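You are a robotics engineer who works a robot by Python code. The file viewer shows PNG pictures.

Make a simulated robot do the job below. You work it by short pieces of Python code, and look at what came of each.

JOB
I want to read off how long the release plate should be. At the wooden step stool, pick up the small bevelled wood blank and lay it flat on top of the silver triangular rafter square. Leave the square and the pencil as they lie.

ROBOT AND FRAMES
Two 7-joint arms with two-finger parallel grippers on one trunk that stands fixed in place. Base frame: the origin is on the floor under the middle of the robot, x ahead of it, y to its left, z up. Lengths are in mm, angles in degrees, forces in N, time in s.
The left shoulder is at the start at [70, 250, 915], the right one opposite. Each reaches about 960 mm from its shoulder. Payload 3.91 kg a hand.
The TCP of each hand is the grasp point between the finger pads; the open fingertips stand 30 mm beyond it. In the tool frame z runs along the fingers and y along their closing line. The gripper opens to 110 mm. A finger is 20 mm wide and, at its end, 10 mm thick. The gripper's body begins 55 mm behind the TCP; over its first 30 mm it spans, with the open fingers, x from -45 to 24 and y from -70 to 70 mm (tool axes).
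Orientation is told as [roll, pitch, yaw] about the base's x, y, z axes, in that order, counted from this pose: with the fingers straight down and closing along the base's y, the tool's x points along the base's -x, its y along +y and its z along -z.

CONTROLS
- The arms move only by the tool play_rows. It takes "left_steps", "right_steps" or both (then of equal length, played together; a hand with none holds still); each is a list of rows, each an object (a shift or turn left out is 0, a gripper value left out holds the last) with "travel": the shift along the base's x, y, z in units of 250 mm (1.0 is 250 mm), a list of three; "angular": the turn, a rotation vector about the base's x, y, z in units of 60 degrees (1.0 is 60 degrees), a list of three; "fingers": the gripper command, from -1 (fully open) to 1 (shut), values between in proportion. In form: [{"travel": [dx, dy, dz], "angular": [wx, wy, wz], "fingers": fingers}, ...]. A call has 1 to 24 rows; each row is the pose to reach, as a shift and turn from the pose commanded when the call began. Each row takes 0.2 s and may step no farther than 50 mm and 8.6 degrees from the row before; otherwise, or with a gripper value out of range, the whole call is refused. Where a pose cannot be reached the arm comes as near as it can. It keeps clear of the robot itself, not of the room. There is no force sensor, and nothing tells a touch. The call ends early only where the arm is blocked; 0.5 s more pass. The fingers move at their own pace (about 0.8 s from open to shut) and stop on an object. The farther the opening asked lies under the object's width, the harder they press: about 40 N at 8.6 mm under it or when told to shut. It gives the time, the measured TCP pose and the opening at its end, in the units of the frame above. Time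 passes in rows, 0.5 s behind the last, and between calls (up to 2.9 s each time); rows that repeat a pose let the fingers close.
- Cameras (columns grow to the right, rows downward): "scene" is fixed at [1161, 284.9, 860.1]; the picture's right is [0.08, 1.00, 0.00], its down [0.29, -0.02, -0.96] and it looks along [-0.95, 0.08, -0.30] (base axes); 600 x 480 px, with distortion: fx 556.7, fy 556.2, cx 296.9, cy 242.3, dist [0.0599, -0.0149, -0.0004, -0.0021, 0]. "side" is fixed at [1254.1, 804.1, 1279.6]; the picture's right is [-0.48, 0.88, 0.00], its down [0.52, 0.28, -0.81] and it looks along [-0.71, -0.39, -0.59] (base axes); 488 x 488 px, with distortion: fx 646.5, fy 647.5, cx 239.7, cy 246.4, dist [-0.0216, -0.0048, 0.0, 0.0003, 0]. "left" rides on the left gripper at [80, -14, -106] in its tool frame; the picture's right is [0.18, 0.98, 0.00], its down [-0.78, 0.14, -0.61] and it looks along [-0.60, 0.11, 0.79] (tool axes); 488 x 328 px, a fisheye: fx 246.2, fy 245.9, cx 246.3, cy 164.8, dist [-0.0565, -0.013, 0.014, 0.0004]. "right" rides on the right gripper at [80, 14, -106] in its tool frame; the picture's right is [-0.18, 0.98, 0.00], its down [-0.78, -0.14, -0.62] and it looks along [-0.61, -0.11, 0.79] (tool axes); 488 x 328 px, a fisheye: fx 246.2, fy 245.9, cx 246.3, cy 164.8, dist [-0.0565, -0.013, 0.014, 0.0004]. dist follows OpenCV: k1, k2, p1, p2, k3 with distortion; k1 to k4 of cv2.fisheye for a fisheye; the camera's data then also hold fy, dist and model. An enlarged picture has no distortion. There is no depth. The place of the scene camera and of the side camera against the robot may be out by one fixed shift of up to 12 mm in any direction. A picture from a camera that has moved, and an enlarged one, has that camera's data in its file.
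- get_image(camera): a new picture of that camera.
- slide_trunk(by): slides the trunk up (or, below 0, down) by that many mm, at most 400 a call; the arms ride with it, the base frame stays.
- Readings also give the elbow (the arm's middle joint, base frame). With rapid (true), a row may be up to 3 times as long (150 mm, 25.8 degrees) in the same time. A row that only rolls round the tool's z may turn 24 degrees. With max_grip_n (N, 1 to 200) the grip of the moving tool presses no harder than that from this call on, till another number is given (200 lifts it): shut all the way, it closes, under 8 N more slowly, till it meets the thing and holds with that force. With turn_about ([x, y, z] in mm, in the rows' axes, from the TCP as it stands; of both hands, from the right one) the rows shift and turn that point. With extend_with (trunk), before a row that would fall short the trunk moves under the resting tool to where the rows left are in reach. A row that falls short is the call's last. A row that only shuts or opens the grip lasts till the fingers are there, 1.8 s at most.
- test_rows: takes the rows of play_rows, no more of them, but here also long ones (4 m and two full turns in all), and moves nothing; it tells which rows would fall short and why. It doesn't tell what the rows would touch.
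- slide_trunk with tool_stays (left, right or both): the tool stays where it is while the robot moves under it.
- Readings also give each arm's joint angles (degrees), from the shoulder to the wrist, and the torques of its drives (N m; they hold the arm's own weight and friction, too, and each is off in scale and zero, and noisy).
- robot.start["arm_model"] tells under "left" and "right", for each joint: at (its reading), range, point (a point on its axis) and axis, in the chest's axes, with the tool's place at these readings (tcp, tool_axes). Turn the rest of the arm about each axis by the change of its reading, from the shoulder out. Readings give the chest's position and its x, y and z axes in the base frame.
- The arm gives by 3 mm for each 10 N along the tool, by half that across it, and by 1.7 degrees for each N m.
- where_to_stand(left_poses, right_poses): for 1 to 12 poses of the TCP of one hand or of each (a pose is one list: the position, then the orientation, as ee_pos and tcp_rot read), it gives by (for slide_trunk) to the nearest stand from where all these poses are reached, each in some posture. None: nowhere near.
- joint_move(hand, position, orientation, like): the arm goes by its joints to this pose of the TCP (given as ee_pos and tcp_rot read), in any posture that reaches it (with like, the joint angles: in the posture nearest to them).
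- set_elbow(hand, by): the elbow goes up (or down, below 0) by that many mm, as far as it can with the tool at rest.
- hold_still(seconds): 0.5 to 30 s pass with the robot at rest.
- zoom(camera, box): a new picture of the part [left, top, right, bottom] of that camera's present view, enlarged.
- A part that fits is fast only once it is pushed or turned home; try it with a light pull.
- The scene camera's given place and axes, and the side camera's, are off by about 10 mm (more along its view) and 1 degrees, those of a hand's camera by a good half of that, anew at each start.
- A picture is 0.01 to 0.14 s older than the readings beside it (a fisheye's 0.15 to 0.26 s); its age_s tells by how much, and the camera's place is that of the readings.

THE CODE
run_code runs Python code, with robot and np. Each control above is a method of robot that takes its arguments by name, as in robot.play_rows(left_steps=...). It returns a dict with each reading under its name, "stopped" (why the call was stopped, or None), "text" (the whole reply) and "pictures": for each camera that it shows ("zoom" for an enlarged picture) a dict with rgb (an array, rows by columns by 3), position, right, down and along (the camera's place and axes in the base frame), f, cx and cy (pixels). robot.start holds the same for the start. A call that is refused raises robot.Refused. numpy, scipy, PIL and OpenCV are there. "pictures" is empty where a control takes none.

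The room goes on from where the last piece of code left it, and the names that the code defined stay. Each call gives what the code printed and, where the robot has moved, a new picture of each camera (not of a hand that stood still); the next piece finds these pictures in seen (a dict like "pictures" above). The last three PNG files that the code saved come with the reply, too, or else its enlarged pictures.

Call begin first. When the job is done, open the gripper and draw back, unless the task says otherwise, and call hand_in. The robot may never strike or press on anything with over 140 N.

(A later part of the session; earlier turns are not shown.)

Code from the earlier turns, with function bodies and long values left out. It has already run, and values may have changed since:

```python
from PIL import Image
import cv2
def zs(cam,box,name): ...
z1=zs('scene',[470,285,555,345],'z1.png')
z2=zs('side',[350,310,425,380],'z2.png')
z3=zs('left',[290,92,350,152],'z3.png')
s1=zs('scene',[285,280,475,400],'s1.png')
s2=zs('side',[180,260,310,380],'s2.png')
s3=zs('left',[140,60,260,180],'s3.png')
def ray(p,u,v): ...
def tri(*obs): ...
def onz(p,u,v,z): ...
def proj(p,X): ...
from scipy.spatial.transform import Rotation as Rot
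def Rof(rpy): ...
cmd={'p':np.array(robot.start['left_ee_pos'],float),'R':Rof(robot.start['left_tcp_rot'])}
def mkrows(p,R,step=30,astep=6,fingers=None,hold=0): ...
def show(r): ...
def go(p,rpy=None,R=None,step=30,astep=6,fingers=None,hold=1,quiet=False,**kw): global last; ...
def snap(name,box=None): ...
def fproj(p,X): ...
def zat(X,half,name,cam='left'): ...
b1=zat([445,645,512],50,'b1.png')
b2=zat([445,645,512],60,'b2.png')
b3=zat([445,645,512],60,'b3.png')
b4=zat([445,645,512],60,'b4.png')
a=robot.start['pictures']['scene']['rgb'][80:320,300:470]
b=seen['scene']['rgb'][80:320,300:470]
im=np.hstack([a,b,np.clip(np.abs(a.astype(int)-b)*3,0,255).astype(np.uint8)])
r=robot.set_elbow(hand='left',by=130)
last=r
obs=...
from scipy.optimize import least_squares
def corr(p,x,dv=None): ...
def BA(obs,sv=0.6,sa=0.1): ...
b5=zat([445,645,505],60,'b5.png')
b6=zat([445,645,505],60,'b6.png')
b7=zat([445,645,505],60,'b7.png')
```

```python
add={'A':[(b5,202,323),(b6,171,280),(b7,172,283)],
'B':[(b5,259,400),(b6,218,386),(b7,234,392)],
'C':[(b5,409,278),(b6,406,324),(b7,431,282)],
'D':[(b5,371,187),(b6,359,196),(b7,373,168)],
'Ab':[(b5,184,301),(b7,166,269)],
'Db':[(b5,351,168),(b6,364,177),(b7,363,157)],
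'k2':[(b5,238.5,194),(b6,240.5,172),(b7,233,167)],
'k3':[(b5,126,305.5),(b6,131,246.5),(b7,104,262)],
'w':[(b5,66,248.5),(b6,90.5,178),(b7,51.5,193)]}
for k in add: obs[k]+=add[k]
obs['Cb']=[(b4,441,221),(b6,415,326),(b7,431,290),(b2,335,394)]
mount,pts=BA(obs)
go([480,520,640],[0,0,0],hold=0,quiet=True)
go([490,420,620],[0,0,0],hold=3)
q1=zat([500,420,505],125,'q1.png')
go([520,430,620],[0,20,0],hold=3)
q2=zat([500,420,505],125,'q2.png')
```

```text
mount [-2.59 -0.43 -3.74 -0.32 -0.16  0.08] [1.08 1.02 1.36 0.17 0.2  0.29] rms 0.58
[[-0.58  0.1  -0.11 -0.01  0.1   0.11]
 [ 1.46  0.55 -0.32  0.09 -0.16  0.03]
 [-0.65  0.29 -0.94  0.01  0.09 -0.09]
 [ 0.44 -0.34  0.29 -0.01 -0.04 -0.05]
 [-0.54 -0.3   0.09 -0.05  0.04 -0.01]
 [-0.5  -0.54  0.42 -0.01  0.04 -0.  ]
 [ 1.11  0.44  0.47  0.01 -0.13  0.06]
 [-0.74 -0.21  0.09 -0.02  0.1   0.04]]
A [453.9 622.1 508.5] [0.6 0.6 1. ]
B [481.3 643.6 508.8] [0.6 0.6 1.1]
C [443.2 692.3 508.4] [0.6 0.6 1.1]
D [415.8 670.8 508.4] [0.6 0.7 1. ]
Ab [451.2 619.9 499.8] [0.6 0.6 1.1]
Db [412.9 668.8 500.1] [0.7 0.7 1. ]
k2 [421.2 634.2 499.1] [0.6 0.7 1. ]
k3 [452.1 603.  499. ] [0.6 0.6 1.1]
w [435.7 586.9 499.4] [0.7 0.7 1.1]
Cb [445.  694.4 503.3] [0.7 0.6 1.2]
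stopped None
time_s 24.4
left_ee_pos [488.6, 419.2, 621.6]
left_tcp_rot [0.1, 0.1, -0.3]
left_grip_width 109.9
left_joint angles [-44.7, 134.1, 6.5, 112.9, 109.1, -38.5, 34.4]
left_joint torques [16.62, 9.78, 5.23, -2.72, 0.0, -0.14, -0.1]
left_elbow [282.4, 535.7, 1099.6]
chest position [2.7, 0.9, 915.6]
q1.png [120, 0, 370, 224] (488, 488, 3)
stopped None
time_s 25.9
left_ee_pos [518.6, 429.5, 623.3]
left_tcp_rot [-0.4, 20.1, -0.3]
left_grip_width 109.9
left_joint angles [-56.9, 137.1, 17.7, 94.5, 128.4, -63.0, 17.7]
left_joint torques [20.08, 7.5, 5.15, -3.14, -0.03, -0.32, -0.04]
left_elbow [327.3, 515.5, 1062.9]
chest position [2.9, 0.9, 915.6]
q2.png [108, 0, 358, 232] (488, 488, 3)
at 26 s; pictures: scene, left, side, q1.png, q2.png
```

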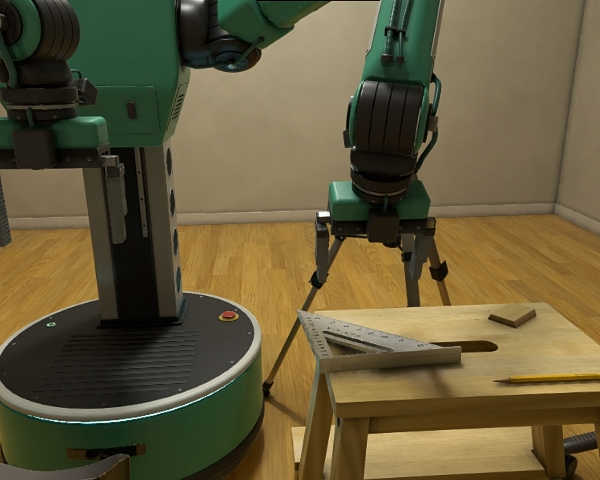

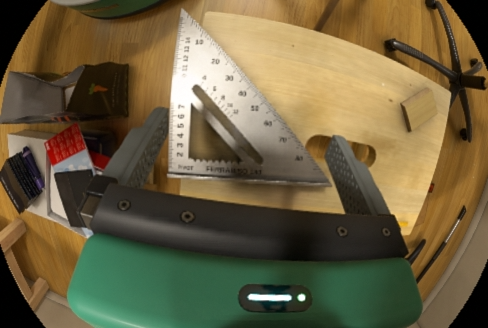

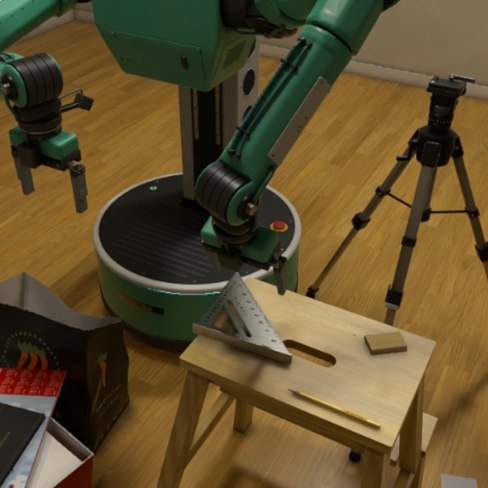

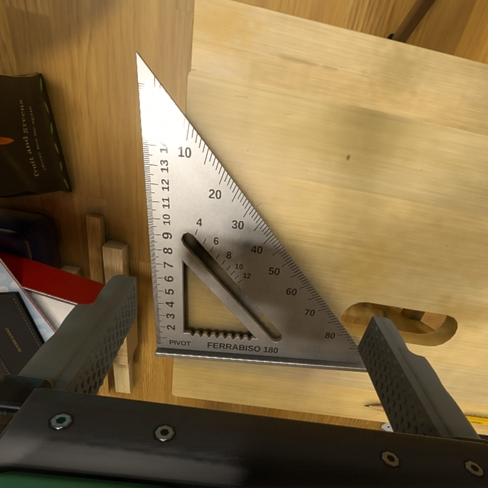

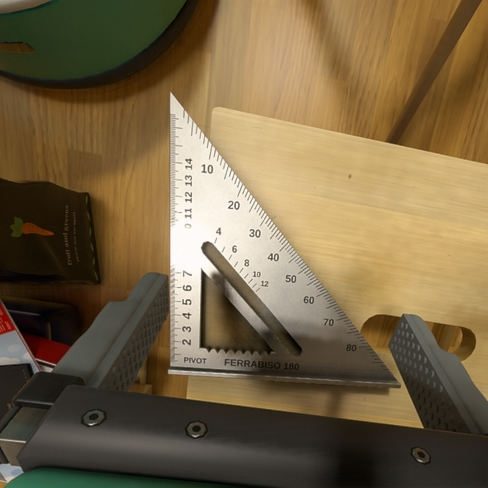

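```python
c=lambda p:corr(p,mount)
so={'tip':[(s3,84,71),(q1,136,51),(q2,170,91)],
'10':[(s3,147,168.5),(q1,184.5,152.5),(q2,207.5,169)],
'20':[(s3,189,213.5),(q1,215.5,194),(q2,233.5,205)],
'30':[(s3,222,248),(q1,238,225),(q2,255,233)],
'40':[(s3,251,277.5),(q1,257,249.5),(q2,273.5,257)],
'50':[(s3,278.5,304),(q1,274.5,271),(q2,291,279)],
'60':[(s3,306.5,330),(q1,291.5,291.5),(q2,309,300)],
'70':[(s3,337,358),(q1,310,313),(q2,329,322.5)],
'80':[(s3,372.5,389.5),(q1,330.5,335.5),(q2,351.5,347.5)],
'piv':[(s3,159,399),(q1,180,343),(q2,195,360.5)],
'fer':[(s3,250.5,406),(q1,243,348),(q2,262,365)],
'fL':[(s3,123,417),(q1,155,354),(q2,168,372)],
'fR':[(s3,441,440),(q2,401,386)],
'k1':[(s3,352,171),(q1,348,157),(q2,350,176)]}
S={}
for k,o in so.items():
    S[k],e=tri(*[(c(p),u,v) for p,u,v in o]);print(k,S[k],e)
def ortho(p,zf,x0,x1,y0,y1,s=3):
    xs=np.arange(x0,x1,1/s);ys=np.arange(y0,y1,1/s)
    X,Y=np.meshgrid(xs,ys,indexing='ij');Z=zf(X,Y)
    uv=fproj(p,np.stack([X,Y,Z],-1).reshape(-1,3)).reshape(X.shape+(2,)).astype(np.float32)
    return cv2.remap(p['rgb'],uv[...,0],uv[...,1],cv2.INTER_CUBIC)
K=['tip','10','20','30','40','50','60','70','80','piv','fer']
A=np.array([[S[k][0]-500,S[k][1]-420,1] for k in K]);pl=np.linalg.lstsq(A,np.array([S[k][2] for k in K]),rcond=None)[0];print(pl,A@pl-[S[k][2] for k in K])
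zf=lambda X,Y:pl[0]*(X-500)+pl[1]*(Y-420)+pl[2]
im=ortho(c(q2),zf,380,620,330,570).copy()
for x in range(380,620,20):
    cv2.line(im,(0,(x-380)*3),(12,(x-380)*3),(255,0,0),1);cv2.putText(im,str(x),(14,(x-380)*3+4),0,0.4,(255,255,0),1)
for y in range(340,570,20):
    cv2.line(im,((y-330)*3,0),((y-330)*3,12),(255,0,0),1);cv2.putText(im,str(y),((y-330)*3-10,24),0,0.4,(255,255,0),1)
Image.fromarray(im).save('ortho.png')
```

```text
tip [398.  344.1 504.1] [np.float64(0.2), np.float64(1.0), np.float64(0.8)]
10 [437.4 371.2 506.8] [np.float64(0.2), np.float64(1.0), np.float64(1.0)]
20 [456.1 391.  508.1] [np.float64(0.3), np.float64(0.8), np.float64(0.6)]
30 [471.5 407.6 509.2] [np.float64(0.2), np.float64(0.8), np.float64(0.8)]
40 [485.1 422.8 509.8] [np.float64(0.4), np.float64(0.9), np.float64(0.8)]
50 [498.  437.7 509.9] [np.float64(0.4), np.float64(0.9), np.float64(0.8)]
60 [510.9 453.4 510.6] [np.float64(0.4), np.float64(0.9), np.float64(0.8)]
70 [525.  471.3 512.1] [np.float64(0.3), np.float64(0.8), np.float64(0.8)]
80 [541.6 492.8 513. ] [np.float64(0.5), np.float64(0.8), np.float64(0.5)]
piv [569.2 375.6 513.1] [np.float64(0.4), np.float64(0.7), np.float64(0.7)]
fer [565.6 426.5 512.8] [np.float64(0.3), np.float64(0.7), np.float64(0.8)]
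fL [578.  357.8 521.5] [np.float64(1.0), np.float64(1.3), np.float64(1.0)]
fR [563.7 535.8 522.8] [np.float64(0.2), np.float64(0.2)]
k1 [423.9 466.9 500.8] [np.float64(0.3), np.float64(1.1), np.float64(0.9)]
[4.63869242e-02 1.12407482e-02 5.10156541e+02] [ 0.47190235 -0.09582856 -0.30582626 -0.50487121 -0.30314967  0.3627288
  0.43759987 -0.2071351  -0.09543608 -0.23257266  0.4725885 ]
at 26 s; pictures: ortho.png
```

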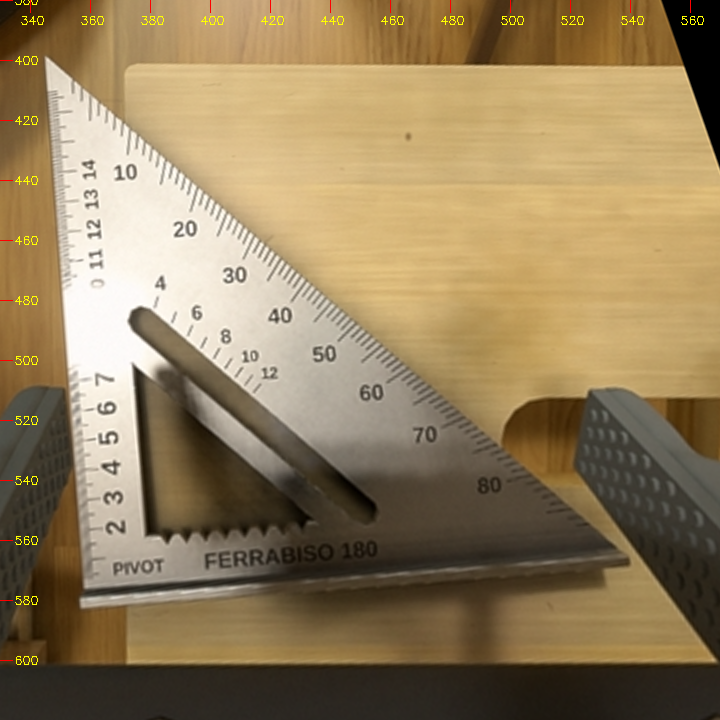

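```python
cen=np.mean([pts[k] for k in 'ABCD'],0);ax=(pts['D']-pts['A']+pts['C']-pts['B'])/2
yaw=np.degrees(np.arctan2(-ax[0],ax[1]));print(cen,yaw,np.linalg.norm(ax))
go([470,560,630],[0,0,15],hold=0,quiet=True)
go([cen[0],cen[1],600],[0,0,yaw],fingers=-0.5,hold=1)
go([cen[0],cen[1],555],[0,0,yaw],step=15,hold=3)
g1=zat([448,657,505],110,'g1.png')
g2=zs('scene',[455,255,575,345],'g2.png')
g3=zs('side',[335,280,435,380],'g3.png')
print(g1['position'],Rof(g1['rot']).T@(g1['position']-g1['tcp']))
```

```text
[448.55568176 657.19124055 508.51974091] 38.04607594085224 61.81049579465542
stopped None
time_s 28.7
left_ee_pos [449.7, 659.4, 603.5]
left_tcp_rot [-0.3, 0.2, 38.1]
left_grip_width 83.3
left_joint angles [-31.7, 113.6, -11.4, 91.1, 116.7, -47.3, 33.1]
left_joint torques [11.73, 18.79, 6.13, -3.17, -0.15, -0.02, -0.03]
left_elbow [170.2, 619.2, 1038.0]
chest position [2.3, 1.4, 915.5]
stopped None
time_s 29.9
left_ee_pos [448.2, 656.9, 556.9]
left_tcp_rot [-0.4, 0.1, 38.0]
left_grip_width 83.3
left_joint angles [-42.2, 112.8, -5.4, 89.0, 116.3, -43.0, 33.4]
left_joint torques [13.17, 15.66, 5.49, -3.41, -0.05, -0.07, -0.08]
left_elbow [187.9, 619.7, 1013.4]
chest position [3.5, 1.7, 915.1]
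g1.png [136, 6, 356, 226] (488, 488, 3)
g2.png (479, 600, 3) {'position': array([1161. ,  284.9,  860.1]), 'right': array([0.0821, 0.9966, 0.    ]), 'down': array([ 0.2948, -0.0243, -0.9552]), 'along': array([-0.952 ,  0.0784, -0.2958]), 'f': 2835.8, 'cx': -802.0, 'cy': -53.4, 'age_s': 0.024}
g3.png (488, 488, 3) {'position': array([1254.1,  804.1, 1279.6]), 'right': array([-0.4798,  0.8774,  0.    ]), 'down': array([ 0.5183,  0.2834, -0.8069]), 'along': array([-0.7079, -0.3871, -0.5907]), 'f': 3140.4, 'cx': -463.1, 'cy': -162.4, 'age_s': 0.04}
[394.7 598.4 664.1] [  78.36175176  -13.90785687 -106.96890847]
at 30 s; pictures: scene, left, side, g1.png, g2.png, g3.png
```

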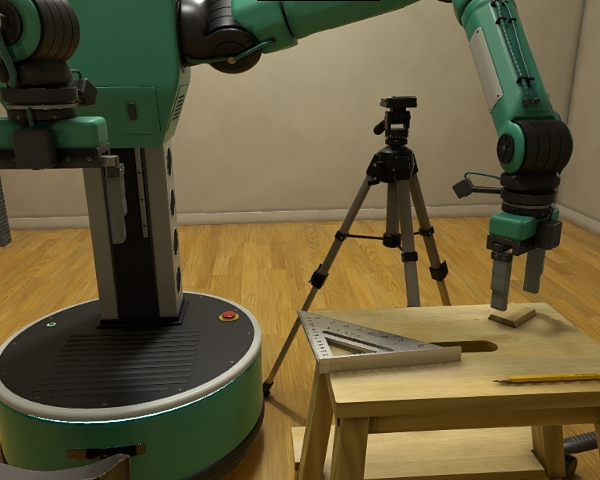

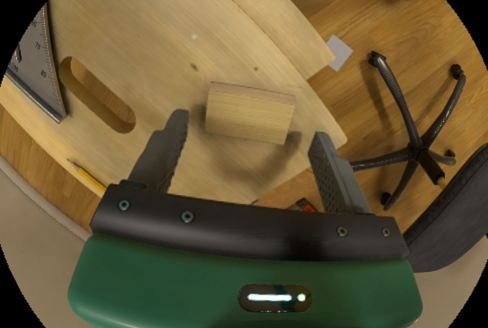

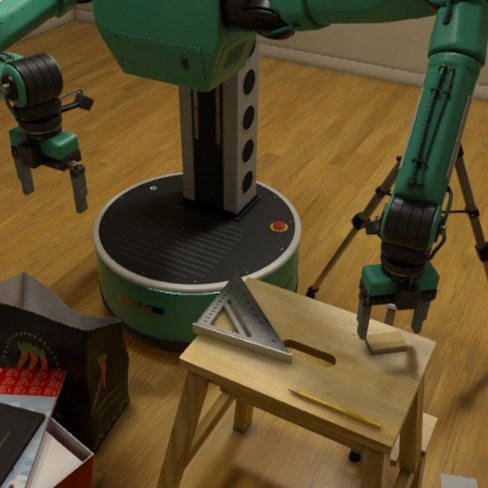

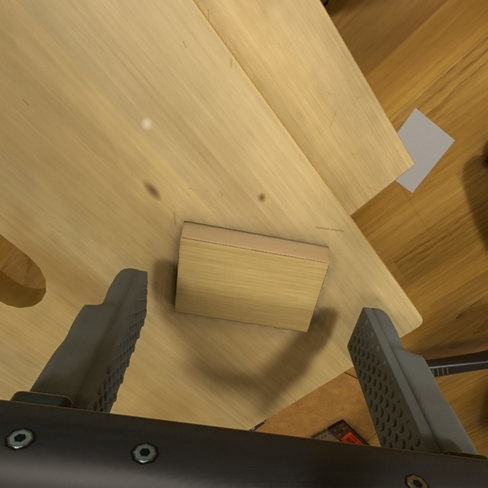

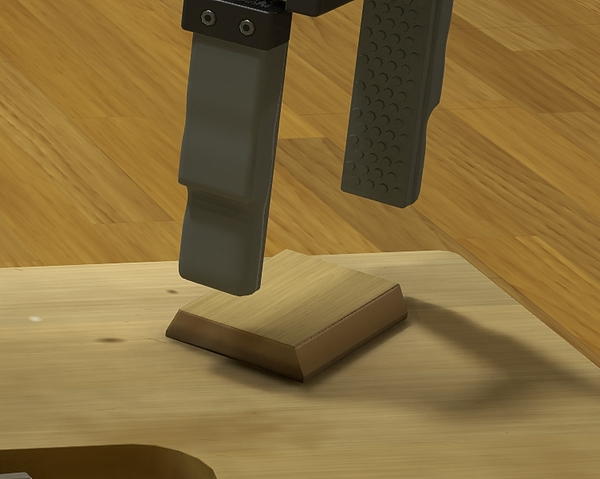

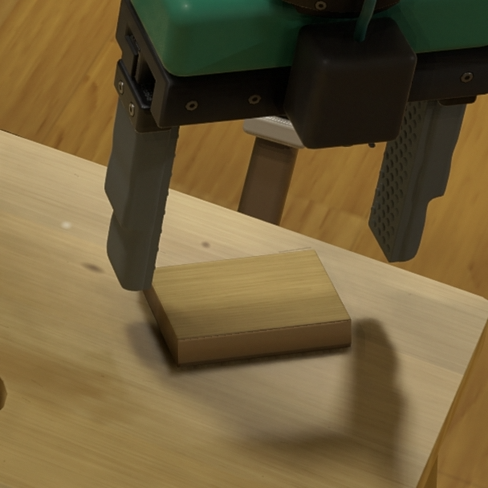

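```python
def fitcam(p,L):
    def f(x): return np.concatenate([x[:3]/10,x[3:]/1]+[(proj(corr(pp,x),X)-[u,v])/1.5 for pp,X,u,v in L])
    s=least_squares(f,np.zeros(6));print(s.x.round(2),s.fun[6:].round(1));return s.x
Ls=[(z1,pts['A'],148,233),(z1,pts['B'],310,285),(z1,pts['C'],457,196),(z1,pts['D'],300,149),(z1,pts['k2'],137,206),(z1,pts['k3'],48,275),(s1,S['tip'],37,144),(s1,S['k1'],301,161),(s1,S['80'],428,256),(s1,S['10'],103,171),(s1,S['50'],272,219)]
Ld=[(z2,pts['A'],96,183),(z2,pts['B'],138,274),(z2,pts['C'],369,247),(z2,pts['D'],321,153),(z2,pts['k2'],177,148),(z2,pts['k3'],25,179),(s2,S['tip'],214,58),(s2,S['k1'],410,169),(s2,S['80'],352,322),(s2,S['10'],224,115),(s2,S['50'],287,226)]
xs_=fitcam(z1,Ls);xd_=fitcam(z2,Ld)
def overlay(p,r,name,extra=[]):
    R=Rof(r['left_tcp_rot']);t=np.array(r['left_ee_pos']);w=r['left_grip_width']/2
    im=cv2.resize(p['rgb'],None,fx=2,fy=2,interpolation=cv2.INTER_CUBIC)
    for s in (-1,1):
        q=[t+R@np.array([a,s*(w+b),30]) for a,b in [(-10,0),(10,0),(10,10),(-10,10)]]
        cv2.polylines(im,[np.int32([proj(p,X)*2+0.5 for X in q])],True,(255,0,0),1)
    for q in extra: cv2.polylines(im,[np.int32([proj(p,X)*2+0.5 for X in q])],True,(0,255,0),1)
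    Image.fromarray(im).save(name)
top=[pts[k] for k in 'ABCD']
overlay(corr(g2,xs_),last,'o1.png',[top]);overlay(corr(g3,xd_),last,'o2.png',[top]);overlay(c(g1),last,'o3.png',[top])
```

```text
[  7.33   3.13 -10.23  -0.55  -0.63   0.82] [ 0.1  0.4  0.4  0.9  0.5  0.  -1.4 -1.5  0.  -0.3  0.5  1.2  0.2 -0.1
  0.1 -0.1 -0.2 -1.4 -0.4  0.3  0.1 -0.3]
[10.52 -3.62 -4.53 -0.38  0.09  0.24] [-0.1 -0.8  0.9  1.2  0.2  0.5 -0.5  0.6 -0.5 -1.3  0.3  0.1  0.1  1.
 -0.4 -0.3 -0.1 -1.5 -0.1 -0.  -0.   0.3]
at 30 s; pictures: o1.png, o2.png, o3.png
```

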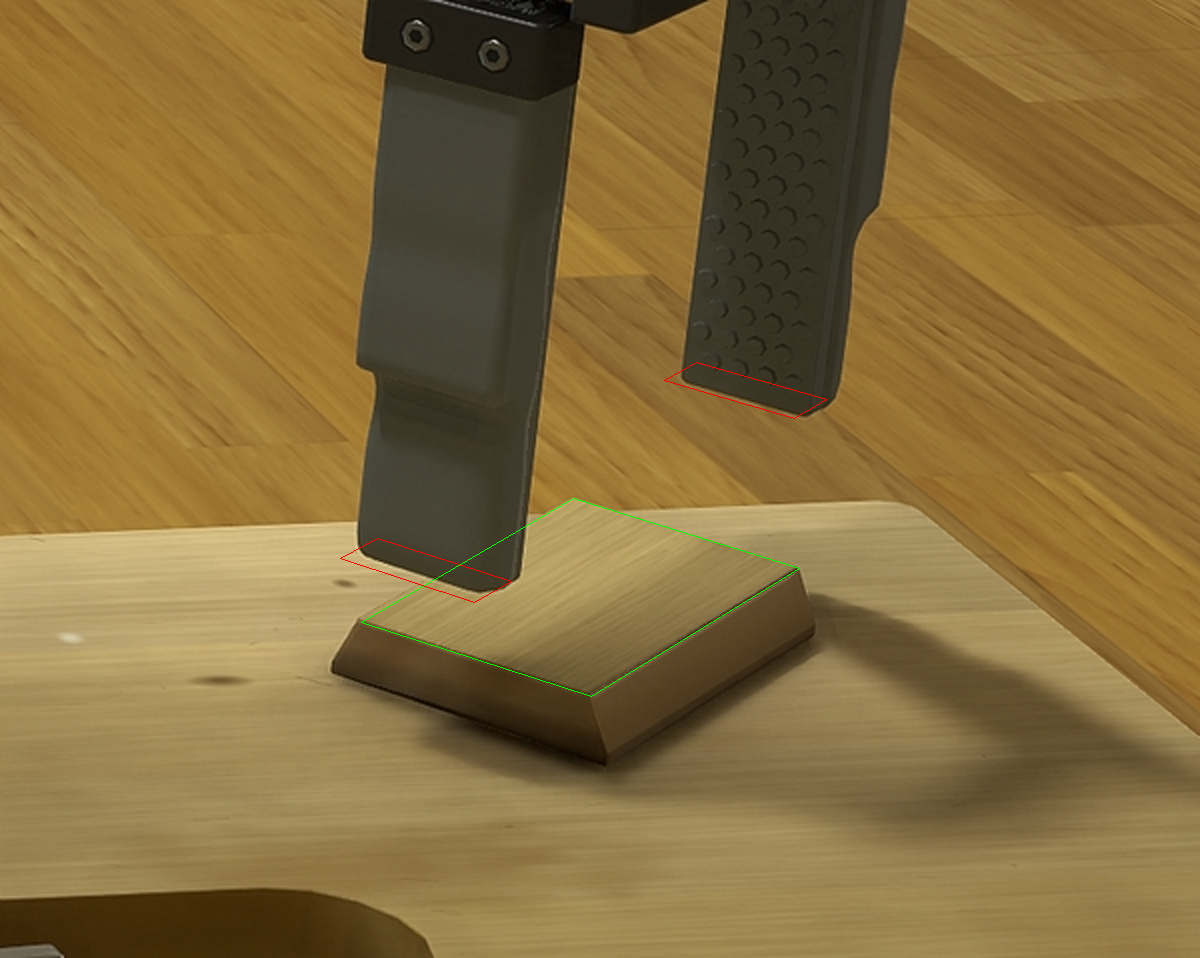

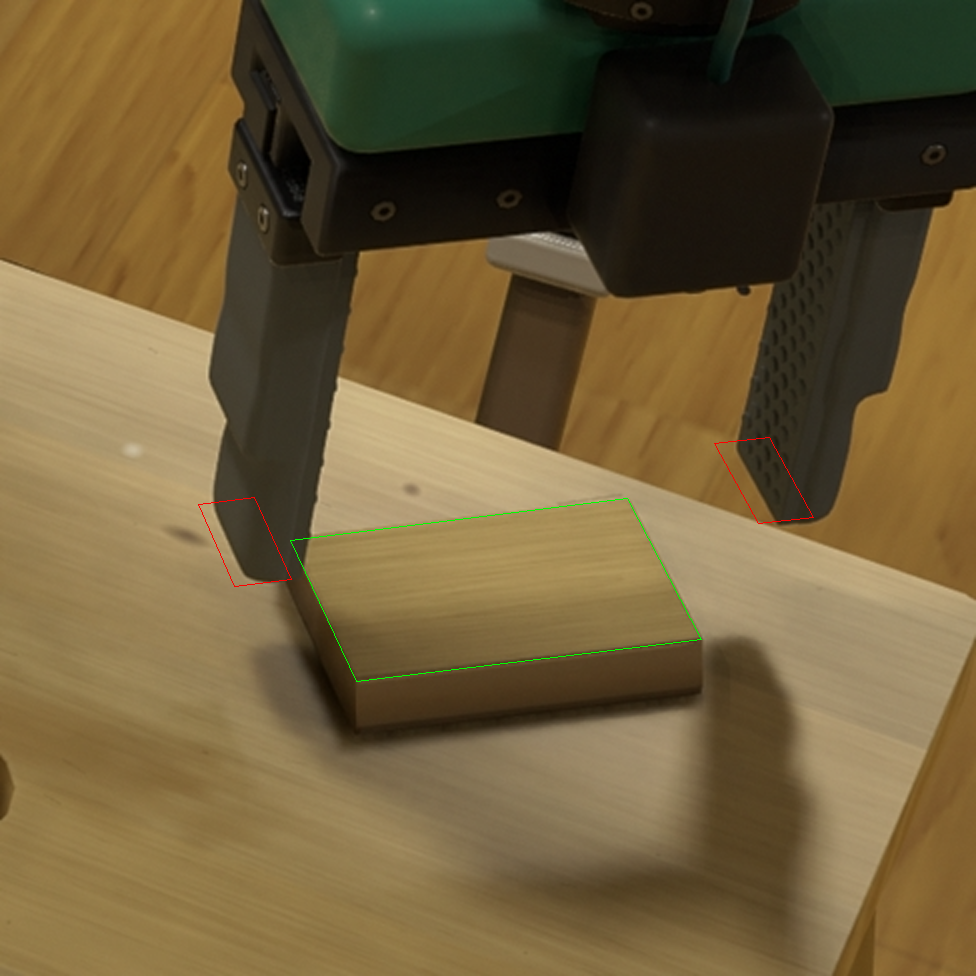

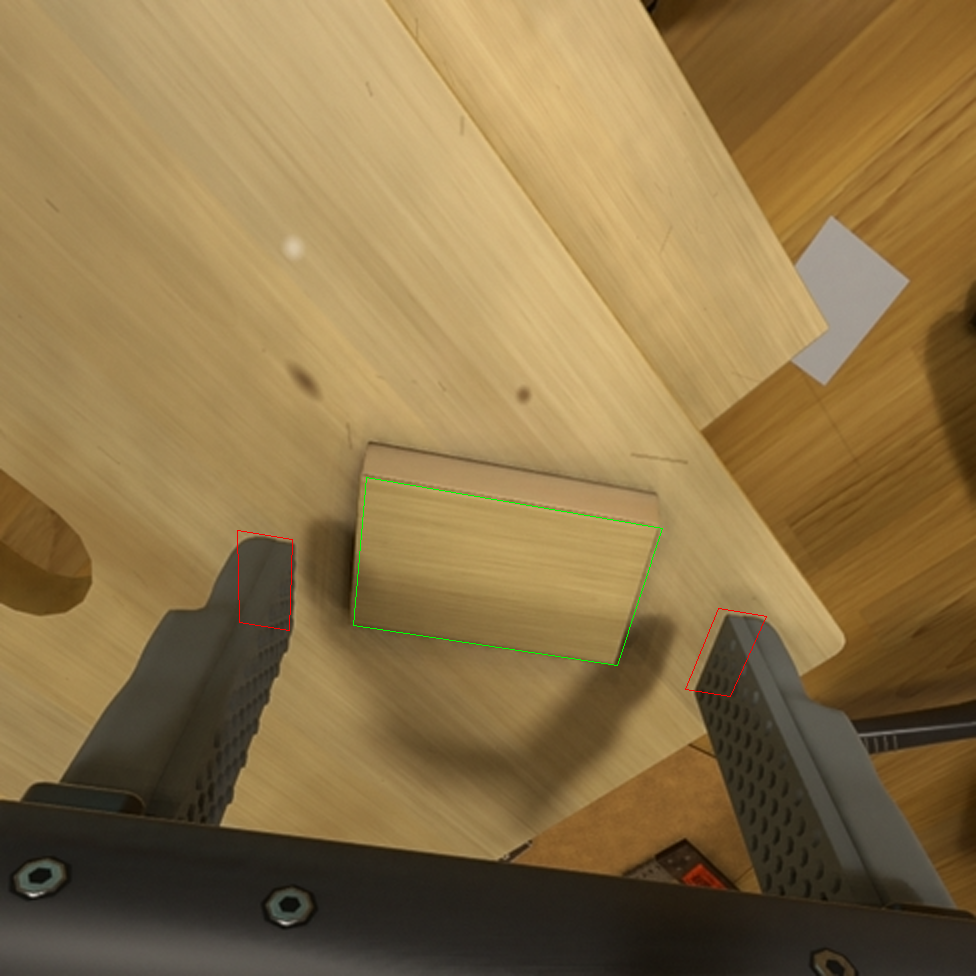

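```python
go([cen[0]+0.5,cen[1]-0.5,533],[0,0,yaw],step=6,hold=3)
g1=zat([448,657,505],110,'g1.png')
g2=zs('scene',[455,255,575,345],'g2.png')
g3=zs('side',[335,280,435,380],'g3.png')
print(g1['position'],Rof(g1['rot']).T@(g1['position']-g1['tcp']))
overlay(corr(g2,xs_),last,'o1.png',[top]);overlay(corr(g3,xd_),last,'o2.png',[top]);overlay(c(g1),last,'o3.png',[top])
```

```text
stopped None
time_s 31.4
left_ee_pos [447.8, 656.5, 535.6]
left_tcp_rot [-0.4, 0.1, 38.0]
left_grip_width 83.3
left_joint angles [-48.3, 112.6, -1.6, 87.6, 116.2, -41.0, 33.5]
left_joint torques [13.69, 14.21, 5.46, -3.3, -0.04, -0.08, -0.06]
left_elbow [197.6, 618.7, 1000.2]
chest position [3.5, 1.7, 915.1]
g1.png [137, 23, 357, 243] (488, 488, 3)
g2.png (479, 600, 3) {'position': array([1161. ,  284.9,  860.1]), 'right': array([0.0821, 0.9966, 0.    ]), 'down': array([ 0.2948, -0.0243, -0.9552]), 'along': array([-0.952 ,  0.0784, -0.2958]), 'f': 2835.8, 'cx': -802.0, 'cy': -53.4, 'age_s': 0.028}
g3.png (488, 488, 3) {'position': array([1254.1,  804.1, 1279.6]), 'right': array([-0.4798,  0.8774,  0.    ]), 'down': array([ 0.5183,  0.2834, -0.8069]), 'along': array([-0.7079, -0.3871, -0.5907]), 'f': 3140.4, 'cx': -463.1, 'cy': -162.4, 'age_s': 0.043}
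[394.1 596.5 642.6] [  79.44249541  -14.96530548 -106.75963448]
at 31 s; pictures: scene, left, side, o1.png, o2.png, o3.png
```

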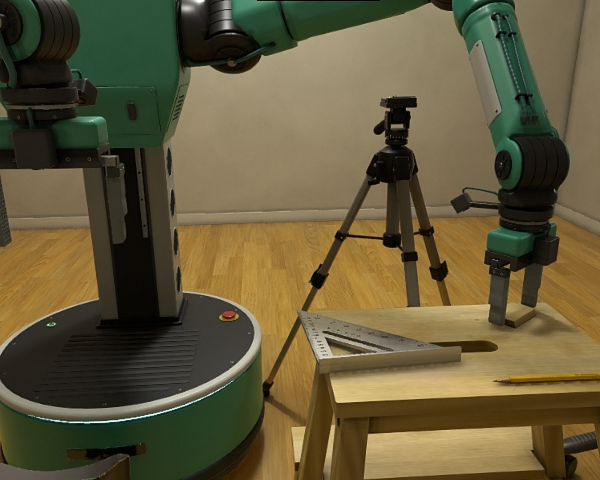

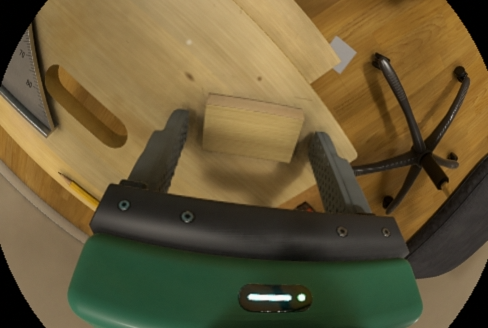

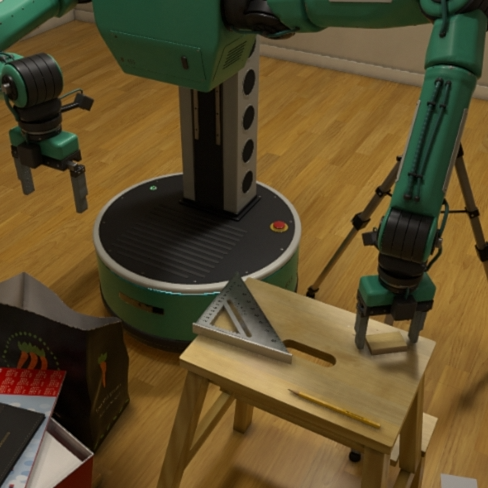

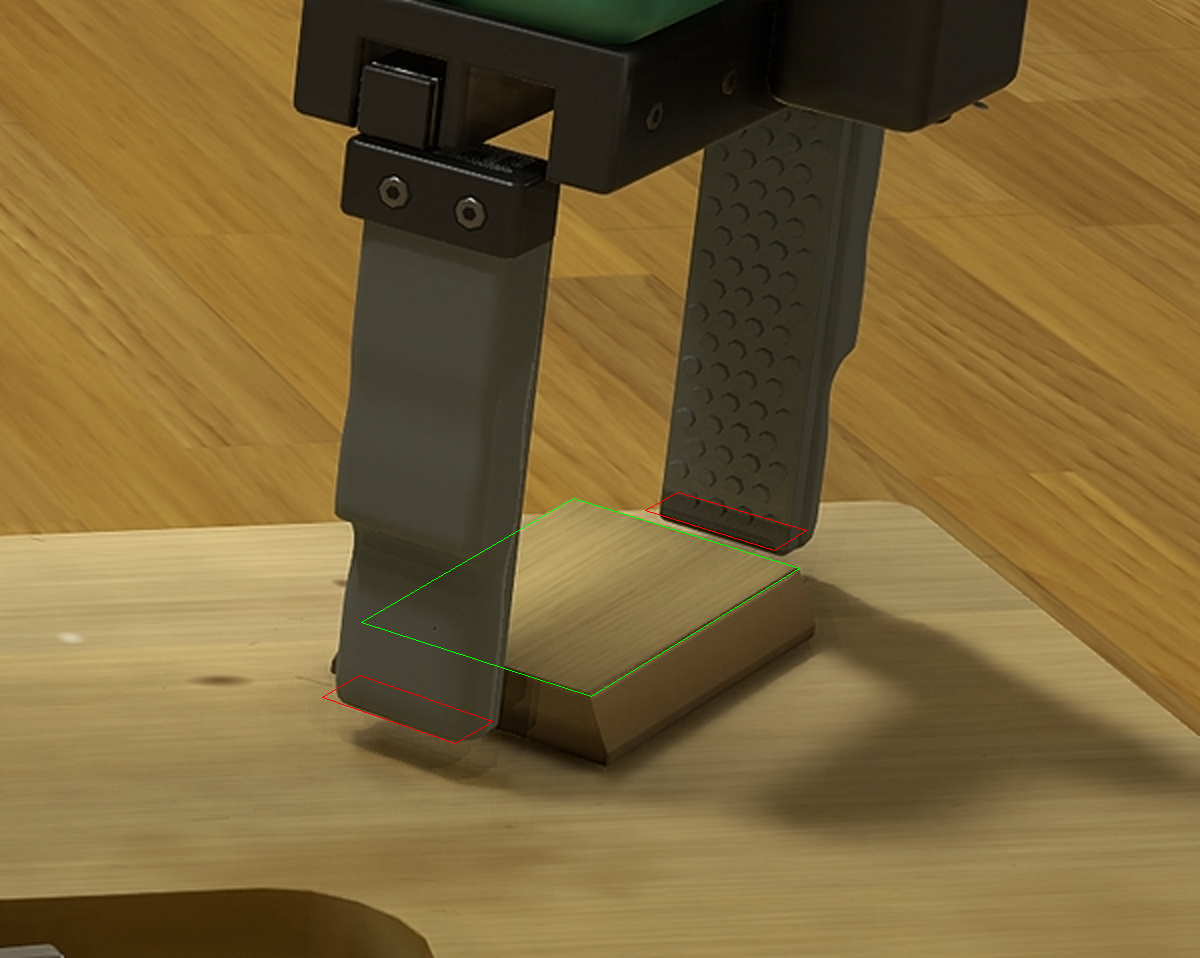

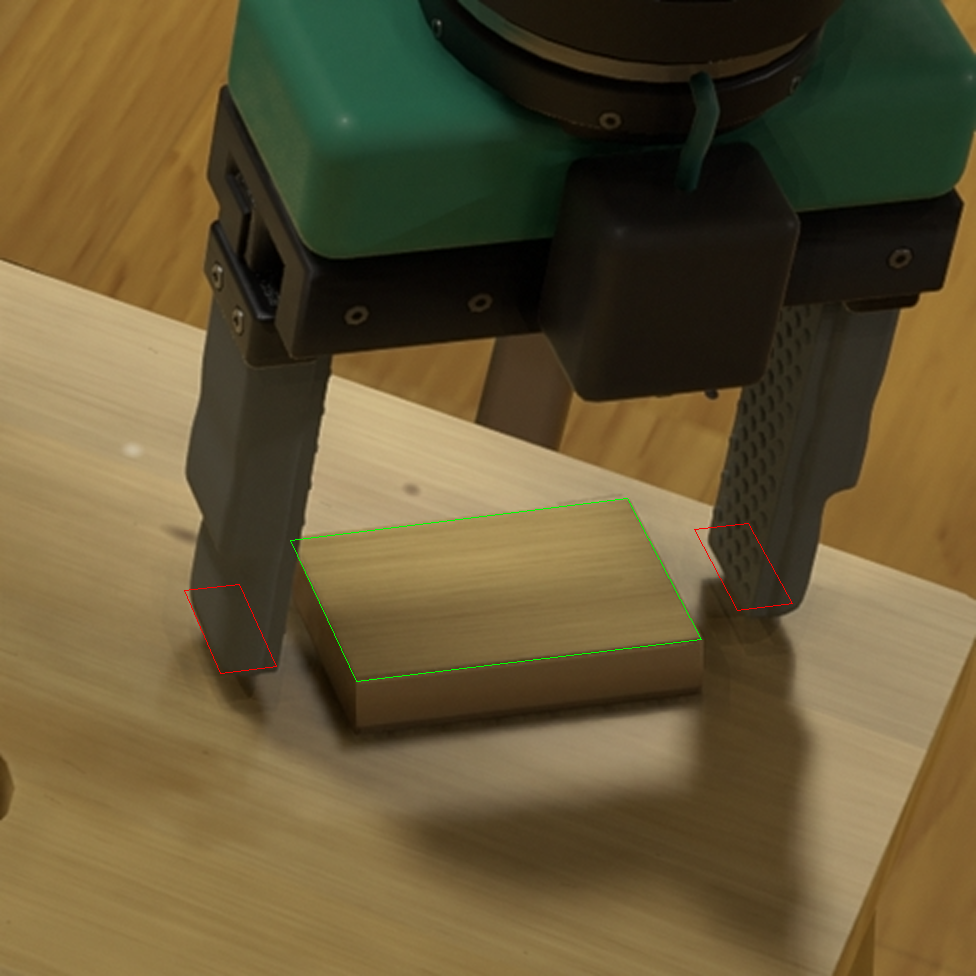

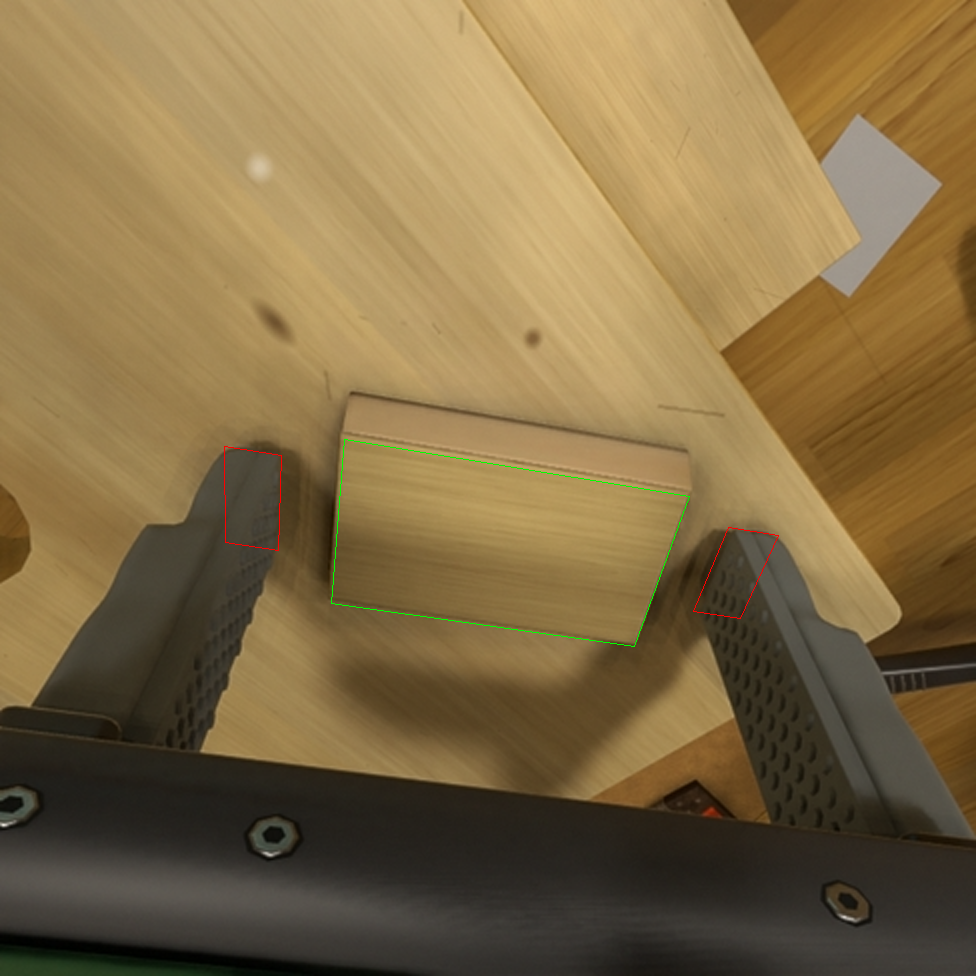

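```python
go([cen[0]+1.0,cen[1]-0.5,529.7],[0,0,yaw],step=2,hold=3)
go(cmd['p'],fingers=1,hold=5,max_grip_n=15)
g1=zat([448,657,505],110,'g1.png')
g2=zs('scene',[455,255,575,345],'g2.png')
g3=zs('side',[335,280,435,380],'g3.png')
grasp=dict(last)
```

```text
stopped None
time_s 32.5
left_ee_pos [449.2, 656.6, 531.9]
left_tcp_rot [-0.4, 0.1, 38.0]
left_grip_width 83.3
left_joint angles [-49.6, 112.6, -0.7, 87.2, 116.3, -40.7, 33.4]
left_joint torques [13.64, 14.28, 5.3, -3.18, -0.09, -0.13, -0.08]
left_elbow [200.9, 618.0, 999.3]
chest position [3.6, 1.7, 915.1]
stopped None
time_s 35.8
left_ee_pos [449.8, 655.2, 531.0]
left_tcp_rot [0.1, 0.1, 37.9]
left_grip_width 61.3
left_joint angles [-49.6, 112.8, -0.7, 87.3, 115.8, -40.8, 33.9]
left_joint torques [13.92, 14.56, 5.47, -3.02, 0.01, -0.07, -0.1]
left_elbow [202.4, 618.1, 998.1]
chest position [3.6, 1.7, 915.1]
g1.png [138, 24, 358, 244] (488, 488, 3)
g2.png (479, 600, 3) {'position': array([1161. ,  284.9,  860.1]), 'right': array([0.0821, 0.9966, 0.    ]), 'down': array([ 0.2948, -0.0243, -0.9552]), 'along': array([-0.952 ,  0.0784, -0.2958]), 'f': 2835.8, 'cx': -802.0, 'cy': -53.4, 'age_s': 0.038}
g3.png (488, 488, 3) {'position': array([1254.1,  804.1, 1279.6]), 'right': array([-0.4798,  0.8774,  0.    ]), 'down': array([ 0.5183,  0.2834, -0.8069]), 'along': array([-0.7079, -0.3871, -0.5907]), 'f': 3140.4, 'cx': -463.1, 'cy': -162.4, 'age_s': 0.02}
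at 36 s; pictures: scene, left, side, g1.png, g2.png, g3.png
```

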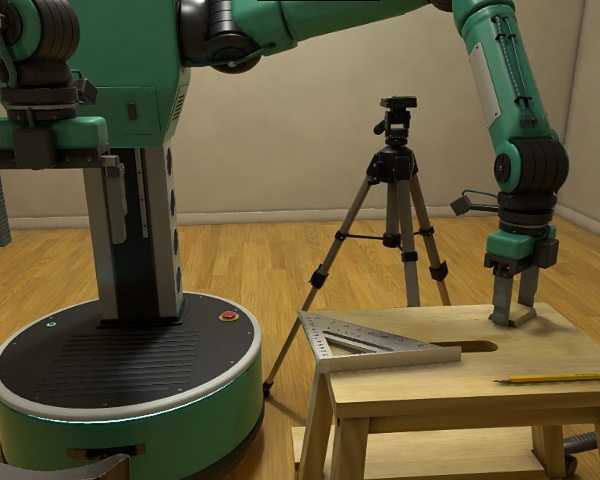

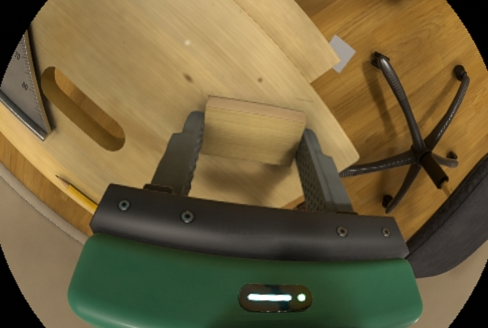

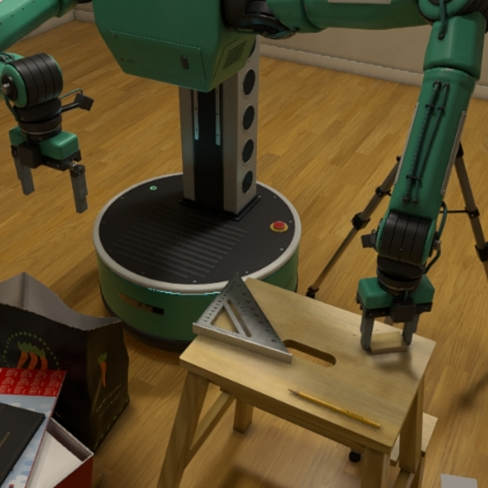

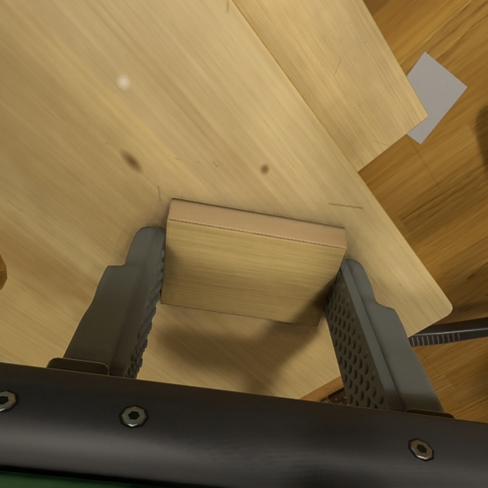

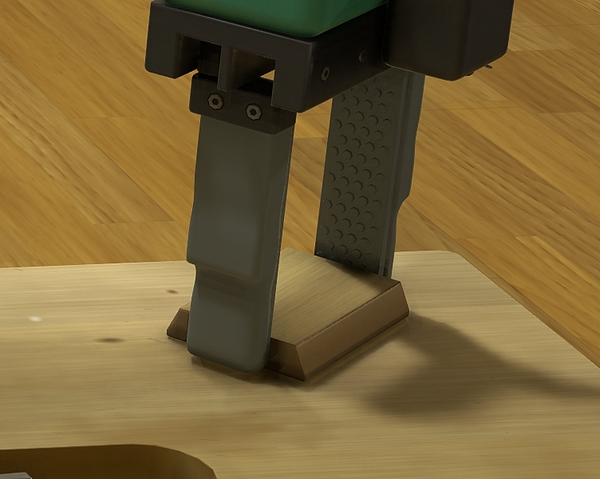

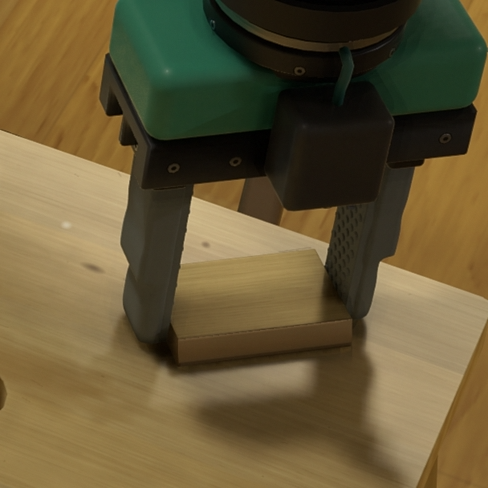

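```python
gA=g1
go(cmd['p']+[0,0,15],step=5,hold=0,quiet=True)
go(cmd['p']+[0,0,50],step=12,hold=2)
g1=robot.zoom(camera='left',box=[138,24,358,244])['pictures']['zoom']
Image.fromarray(np.hstack([gA['rgb'],g1['rgb']])).save('g1.png')
g2=zs('scene',[455,225,575,315],'g2.png')
```

```text
stopped None
time_s 38.3
left_ee_pos [448.0, 656.0, 597.7]
left_tcp_rot [-0.1, 0.0, 37.9]
left_grip_width 61.3
left_joint angles [-32.0, 113.9, -11.4, 91.8, 116.4, -46.7, 33.8]
left_joint torques [11.67, 18.7, 6.54, -3.72, -0.02, -0.15, -0.08]
left_elbow [170.9, 618.3, 1040.4]
chest position [3.6, 1.7, 914.6]
g2.png (479, 600, 3) {'position': array([1161. ,  284.9,  860.1]), 'right': array([0.0821, 0.9966, 0.    ]), 'down': array([ 0.2948, -0.0243, -0.9552]), 'along': array([-0.952 ,  0.0784, -0.2958]), 'f': 2837.7, 'cx': -802.9, 'cy': 98.5, 'age_s': 0.044}
at 38 s; pictures: scene, left, side, g1.png, g2.png
```

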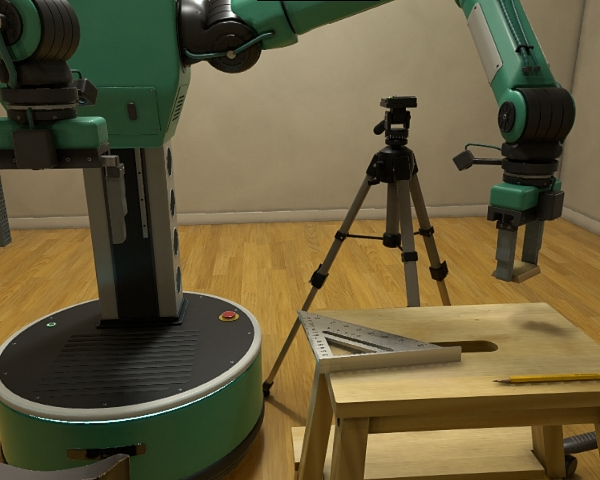

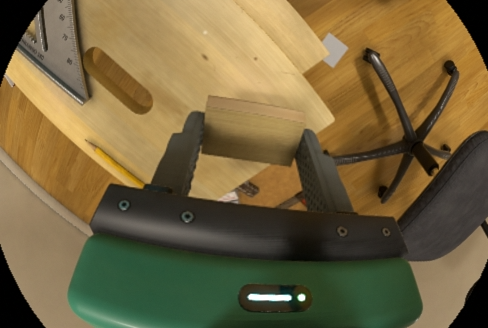

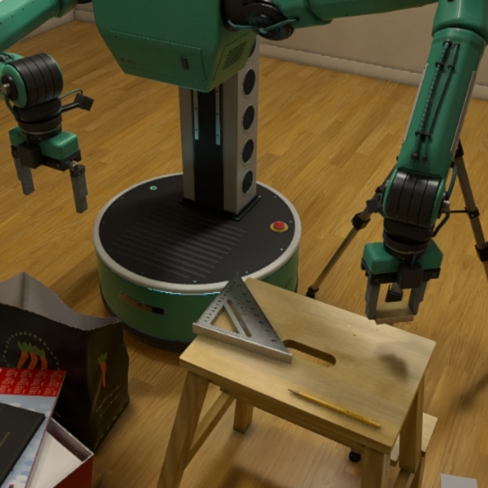

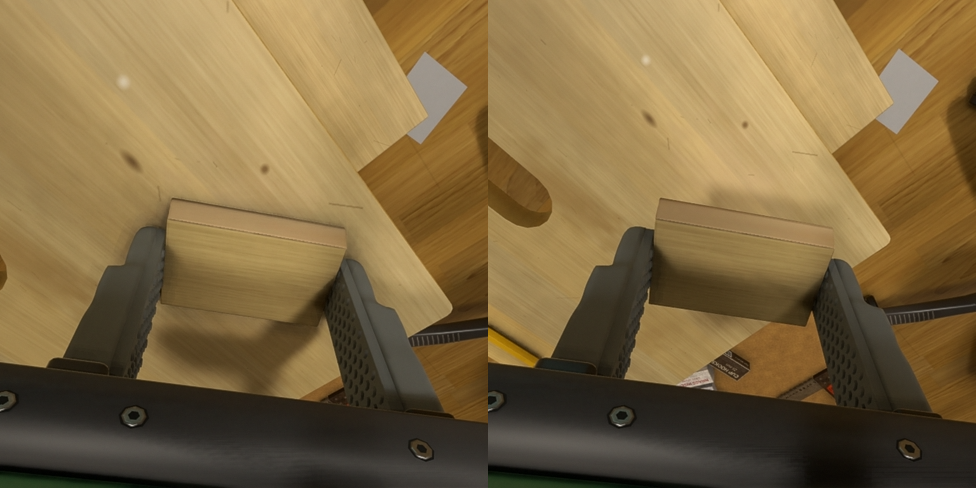

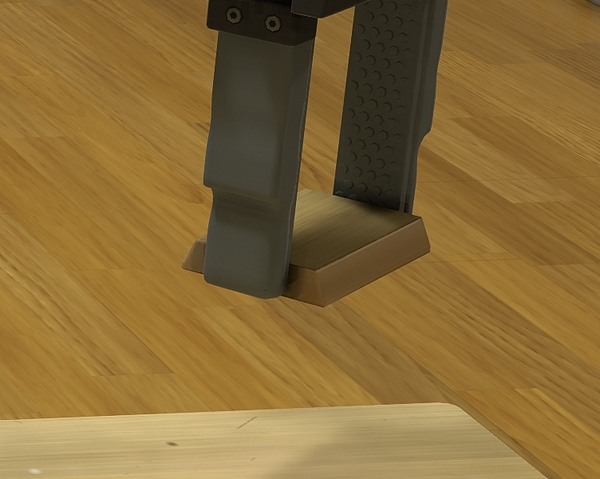

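```python
n=np.array([-0.050,-0.006,1]);n/=np.linalg.norm(n)
axr=np.cross([0,0,1],n);Rt=Rot.from_rotvec(axr/np.linalg.norm(axr)*np.arccos(n[2])).as_matrix()
Rp=Rt@Rof([0,0,-40.7]);spot=np.array([508,424,510.2])
print(robot.test_rows(left_steps=mkrows(spot+n*80,Rp))['text'])
go(spot+n*85,R=Rp,step=18,astep=5,hold=1)
go(spot+n*45,R=Rp,step=10,hold=3)
p1=zat(spot,130,'p1.png')
p2=zs('scene',[300,280,440,385],'p2.png')
p3=zs('side',[185,255,305,375],'p3.png')
```

```text
every row is in reach
stopped None
time_s 42.2
left_ee_pos [501.9, 423.9, 599.6]
left_tcp_rot [2.1, -1.9, -40.9]
left_grip_width 14.6
left_joint angles [-50.0, 129.5, 12.4, 111.0, 99.7, -39.6, -1.0]
left_joint torques [16.38, 9.44, 6.12, -2.63, 0.02, -0.07, -0.09]
left_elbow [281.5, 555.3, 1067.6]
chest position [2.2, 0.3, 915.2]
stopped None
time_s 43.8
left_ee_pos [504.1, 422.4, 559.4]
left_tcp_rot [2.0, -2.0, -40.9]
left_grip_width 0.0
left_joint angles [-57.1, 130.9, 13.7, 108.2, 97.1, -35.4, 1.1]
left_joint torques [18.39, 7.11, 5.39, -1.59, -0.04, -0.12, -0.06]
left_elbow [301.5, 547.9, 1043.3]
chest position [2.2, 0.4, 915.2]
p1.png [118, 0, 378, 253] (488, 488, 3)
p2.png (479, 600, 3) {'position': array([1161. ,  284.9,  860.1]), 'right': array([0.0821, 0.9966, 0.    ]), 'down': array([ 0.2948, -0.0243, -0.9552]), 'along': array([-0.952 ,  0.0784, -0.2958]), 'f': 2391.3, 'cx': -13.5, 'cy': -147.2, 'age_s': 0.034}
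p3.png (488, 488, 3) {'position': array([1254.1,  804.1, 1279.6]), 'right': array([-0.4798,  0.8774,  0.    ]), 'down': array([ 0.5183,  0.2834, -0.8069]), 'along': array([-0.7079, -0.3871, -0.5907]), 'f': 2627.1, 'cx': 222.4, 'cy': -34.8, 'age_s': 0.05}
at 44 s; pictures: scene, left, side, p1.png, p2.png, p3.png
```

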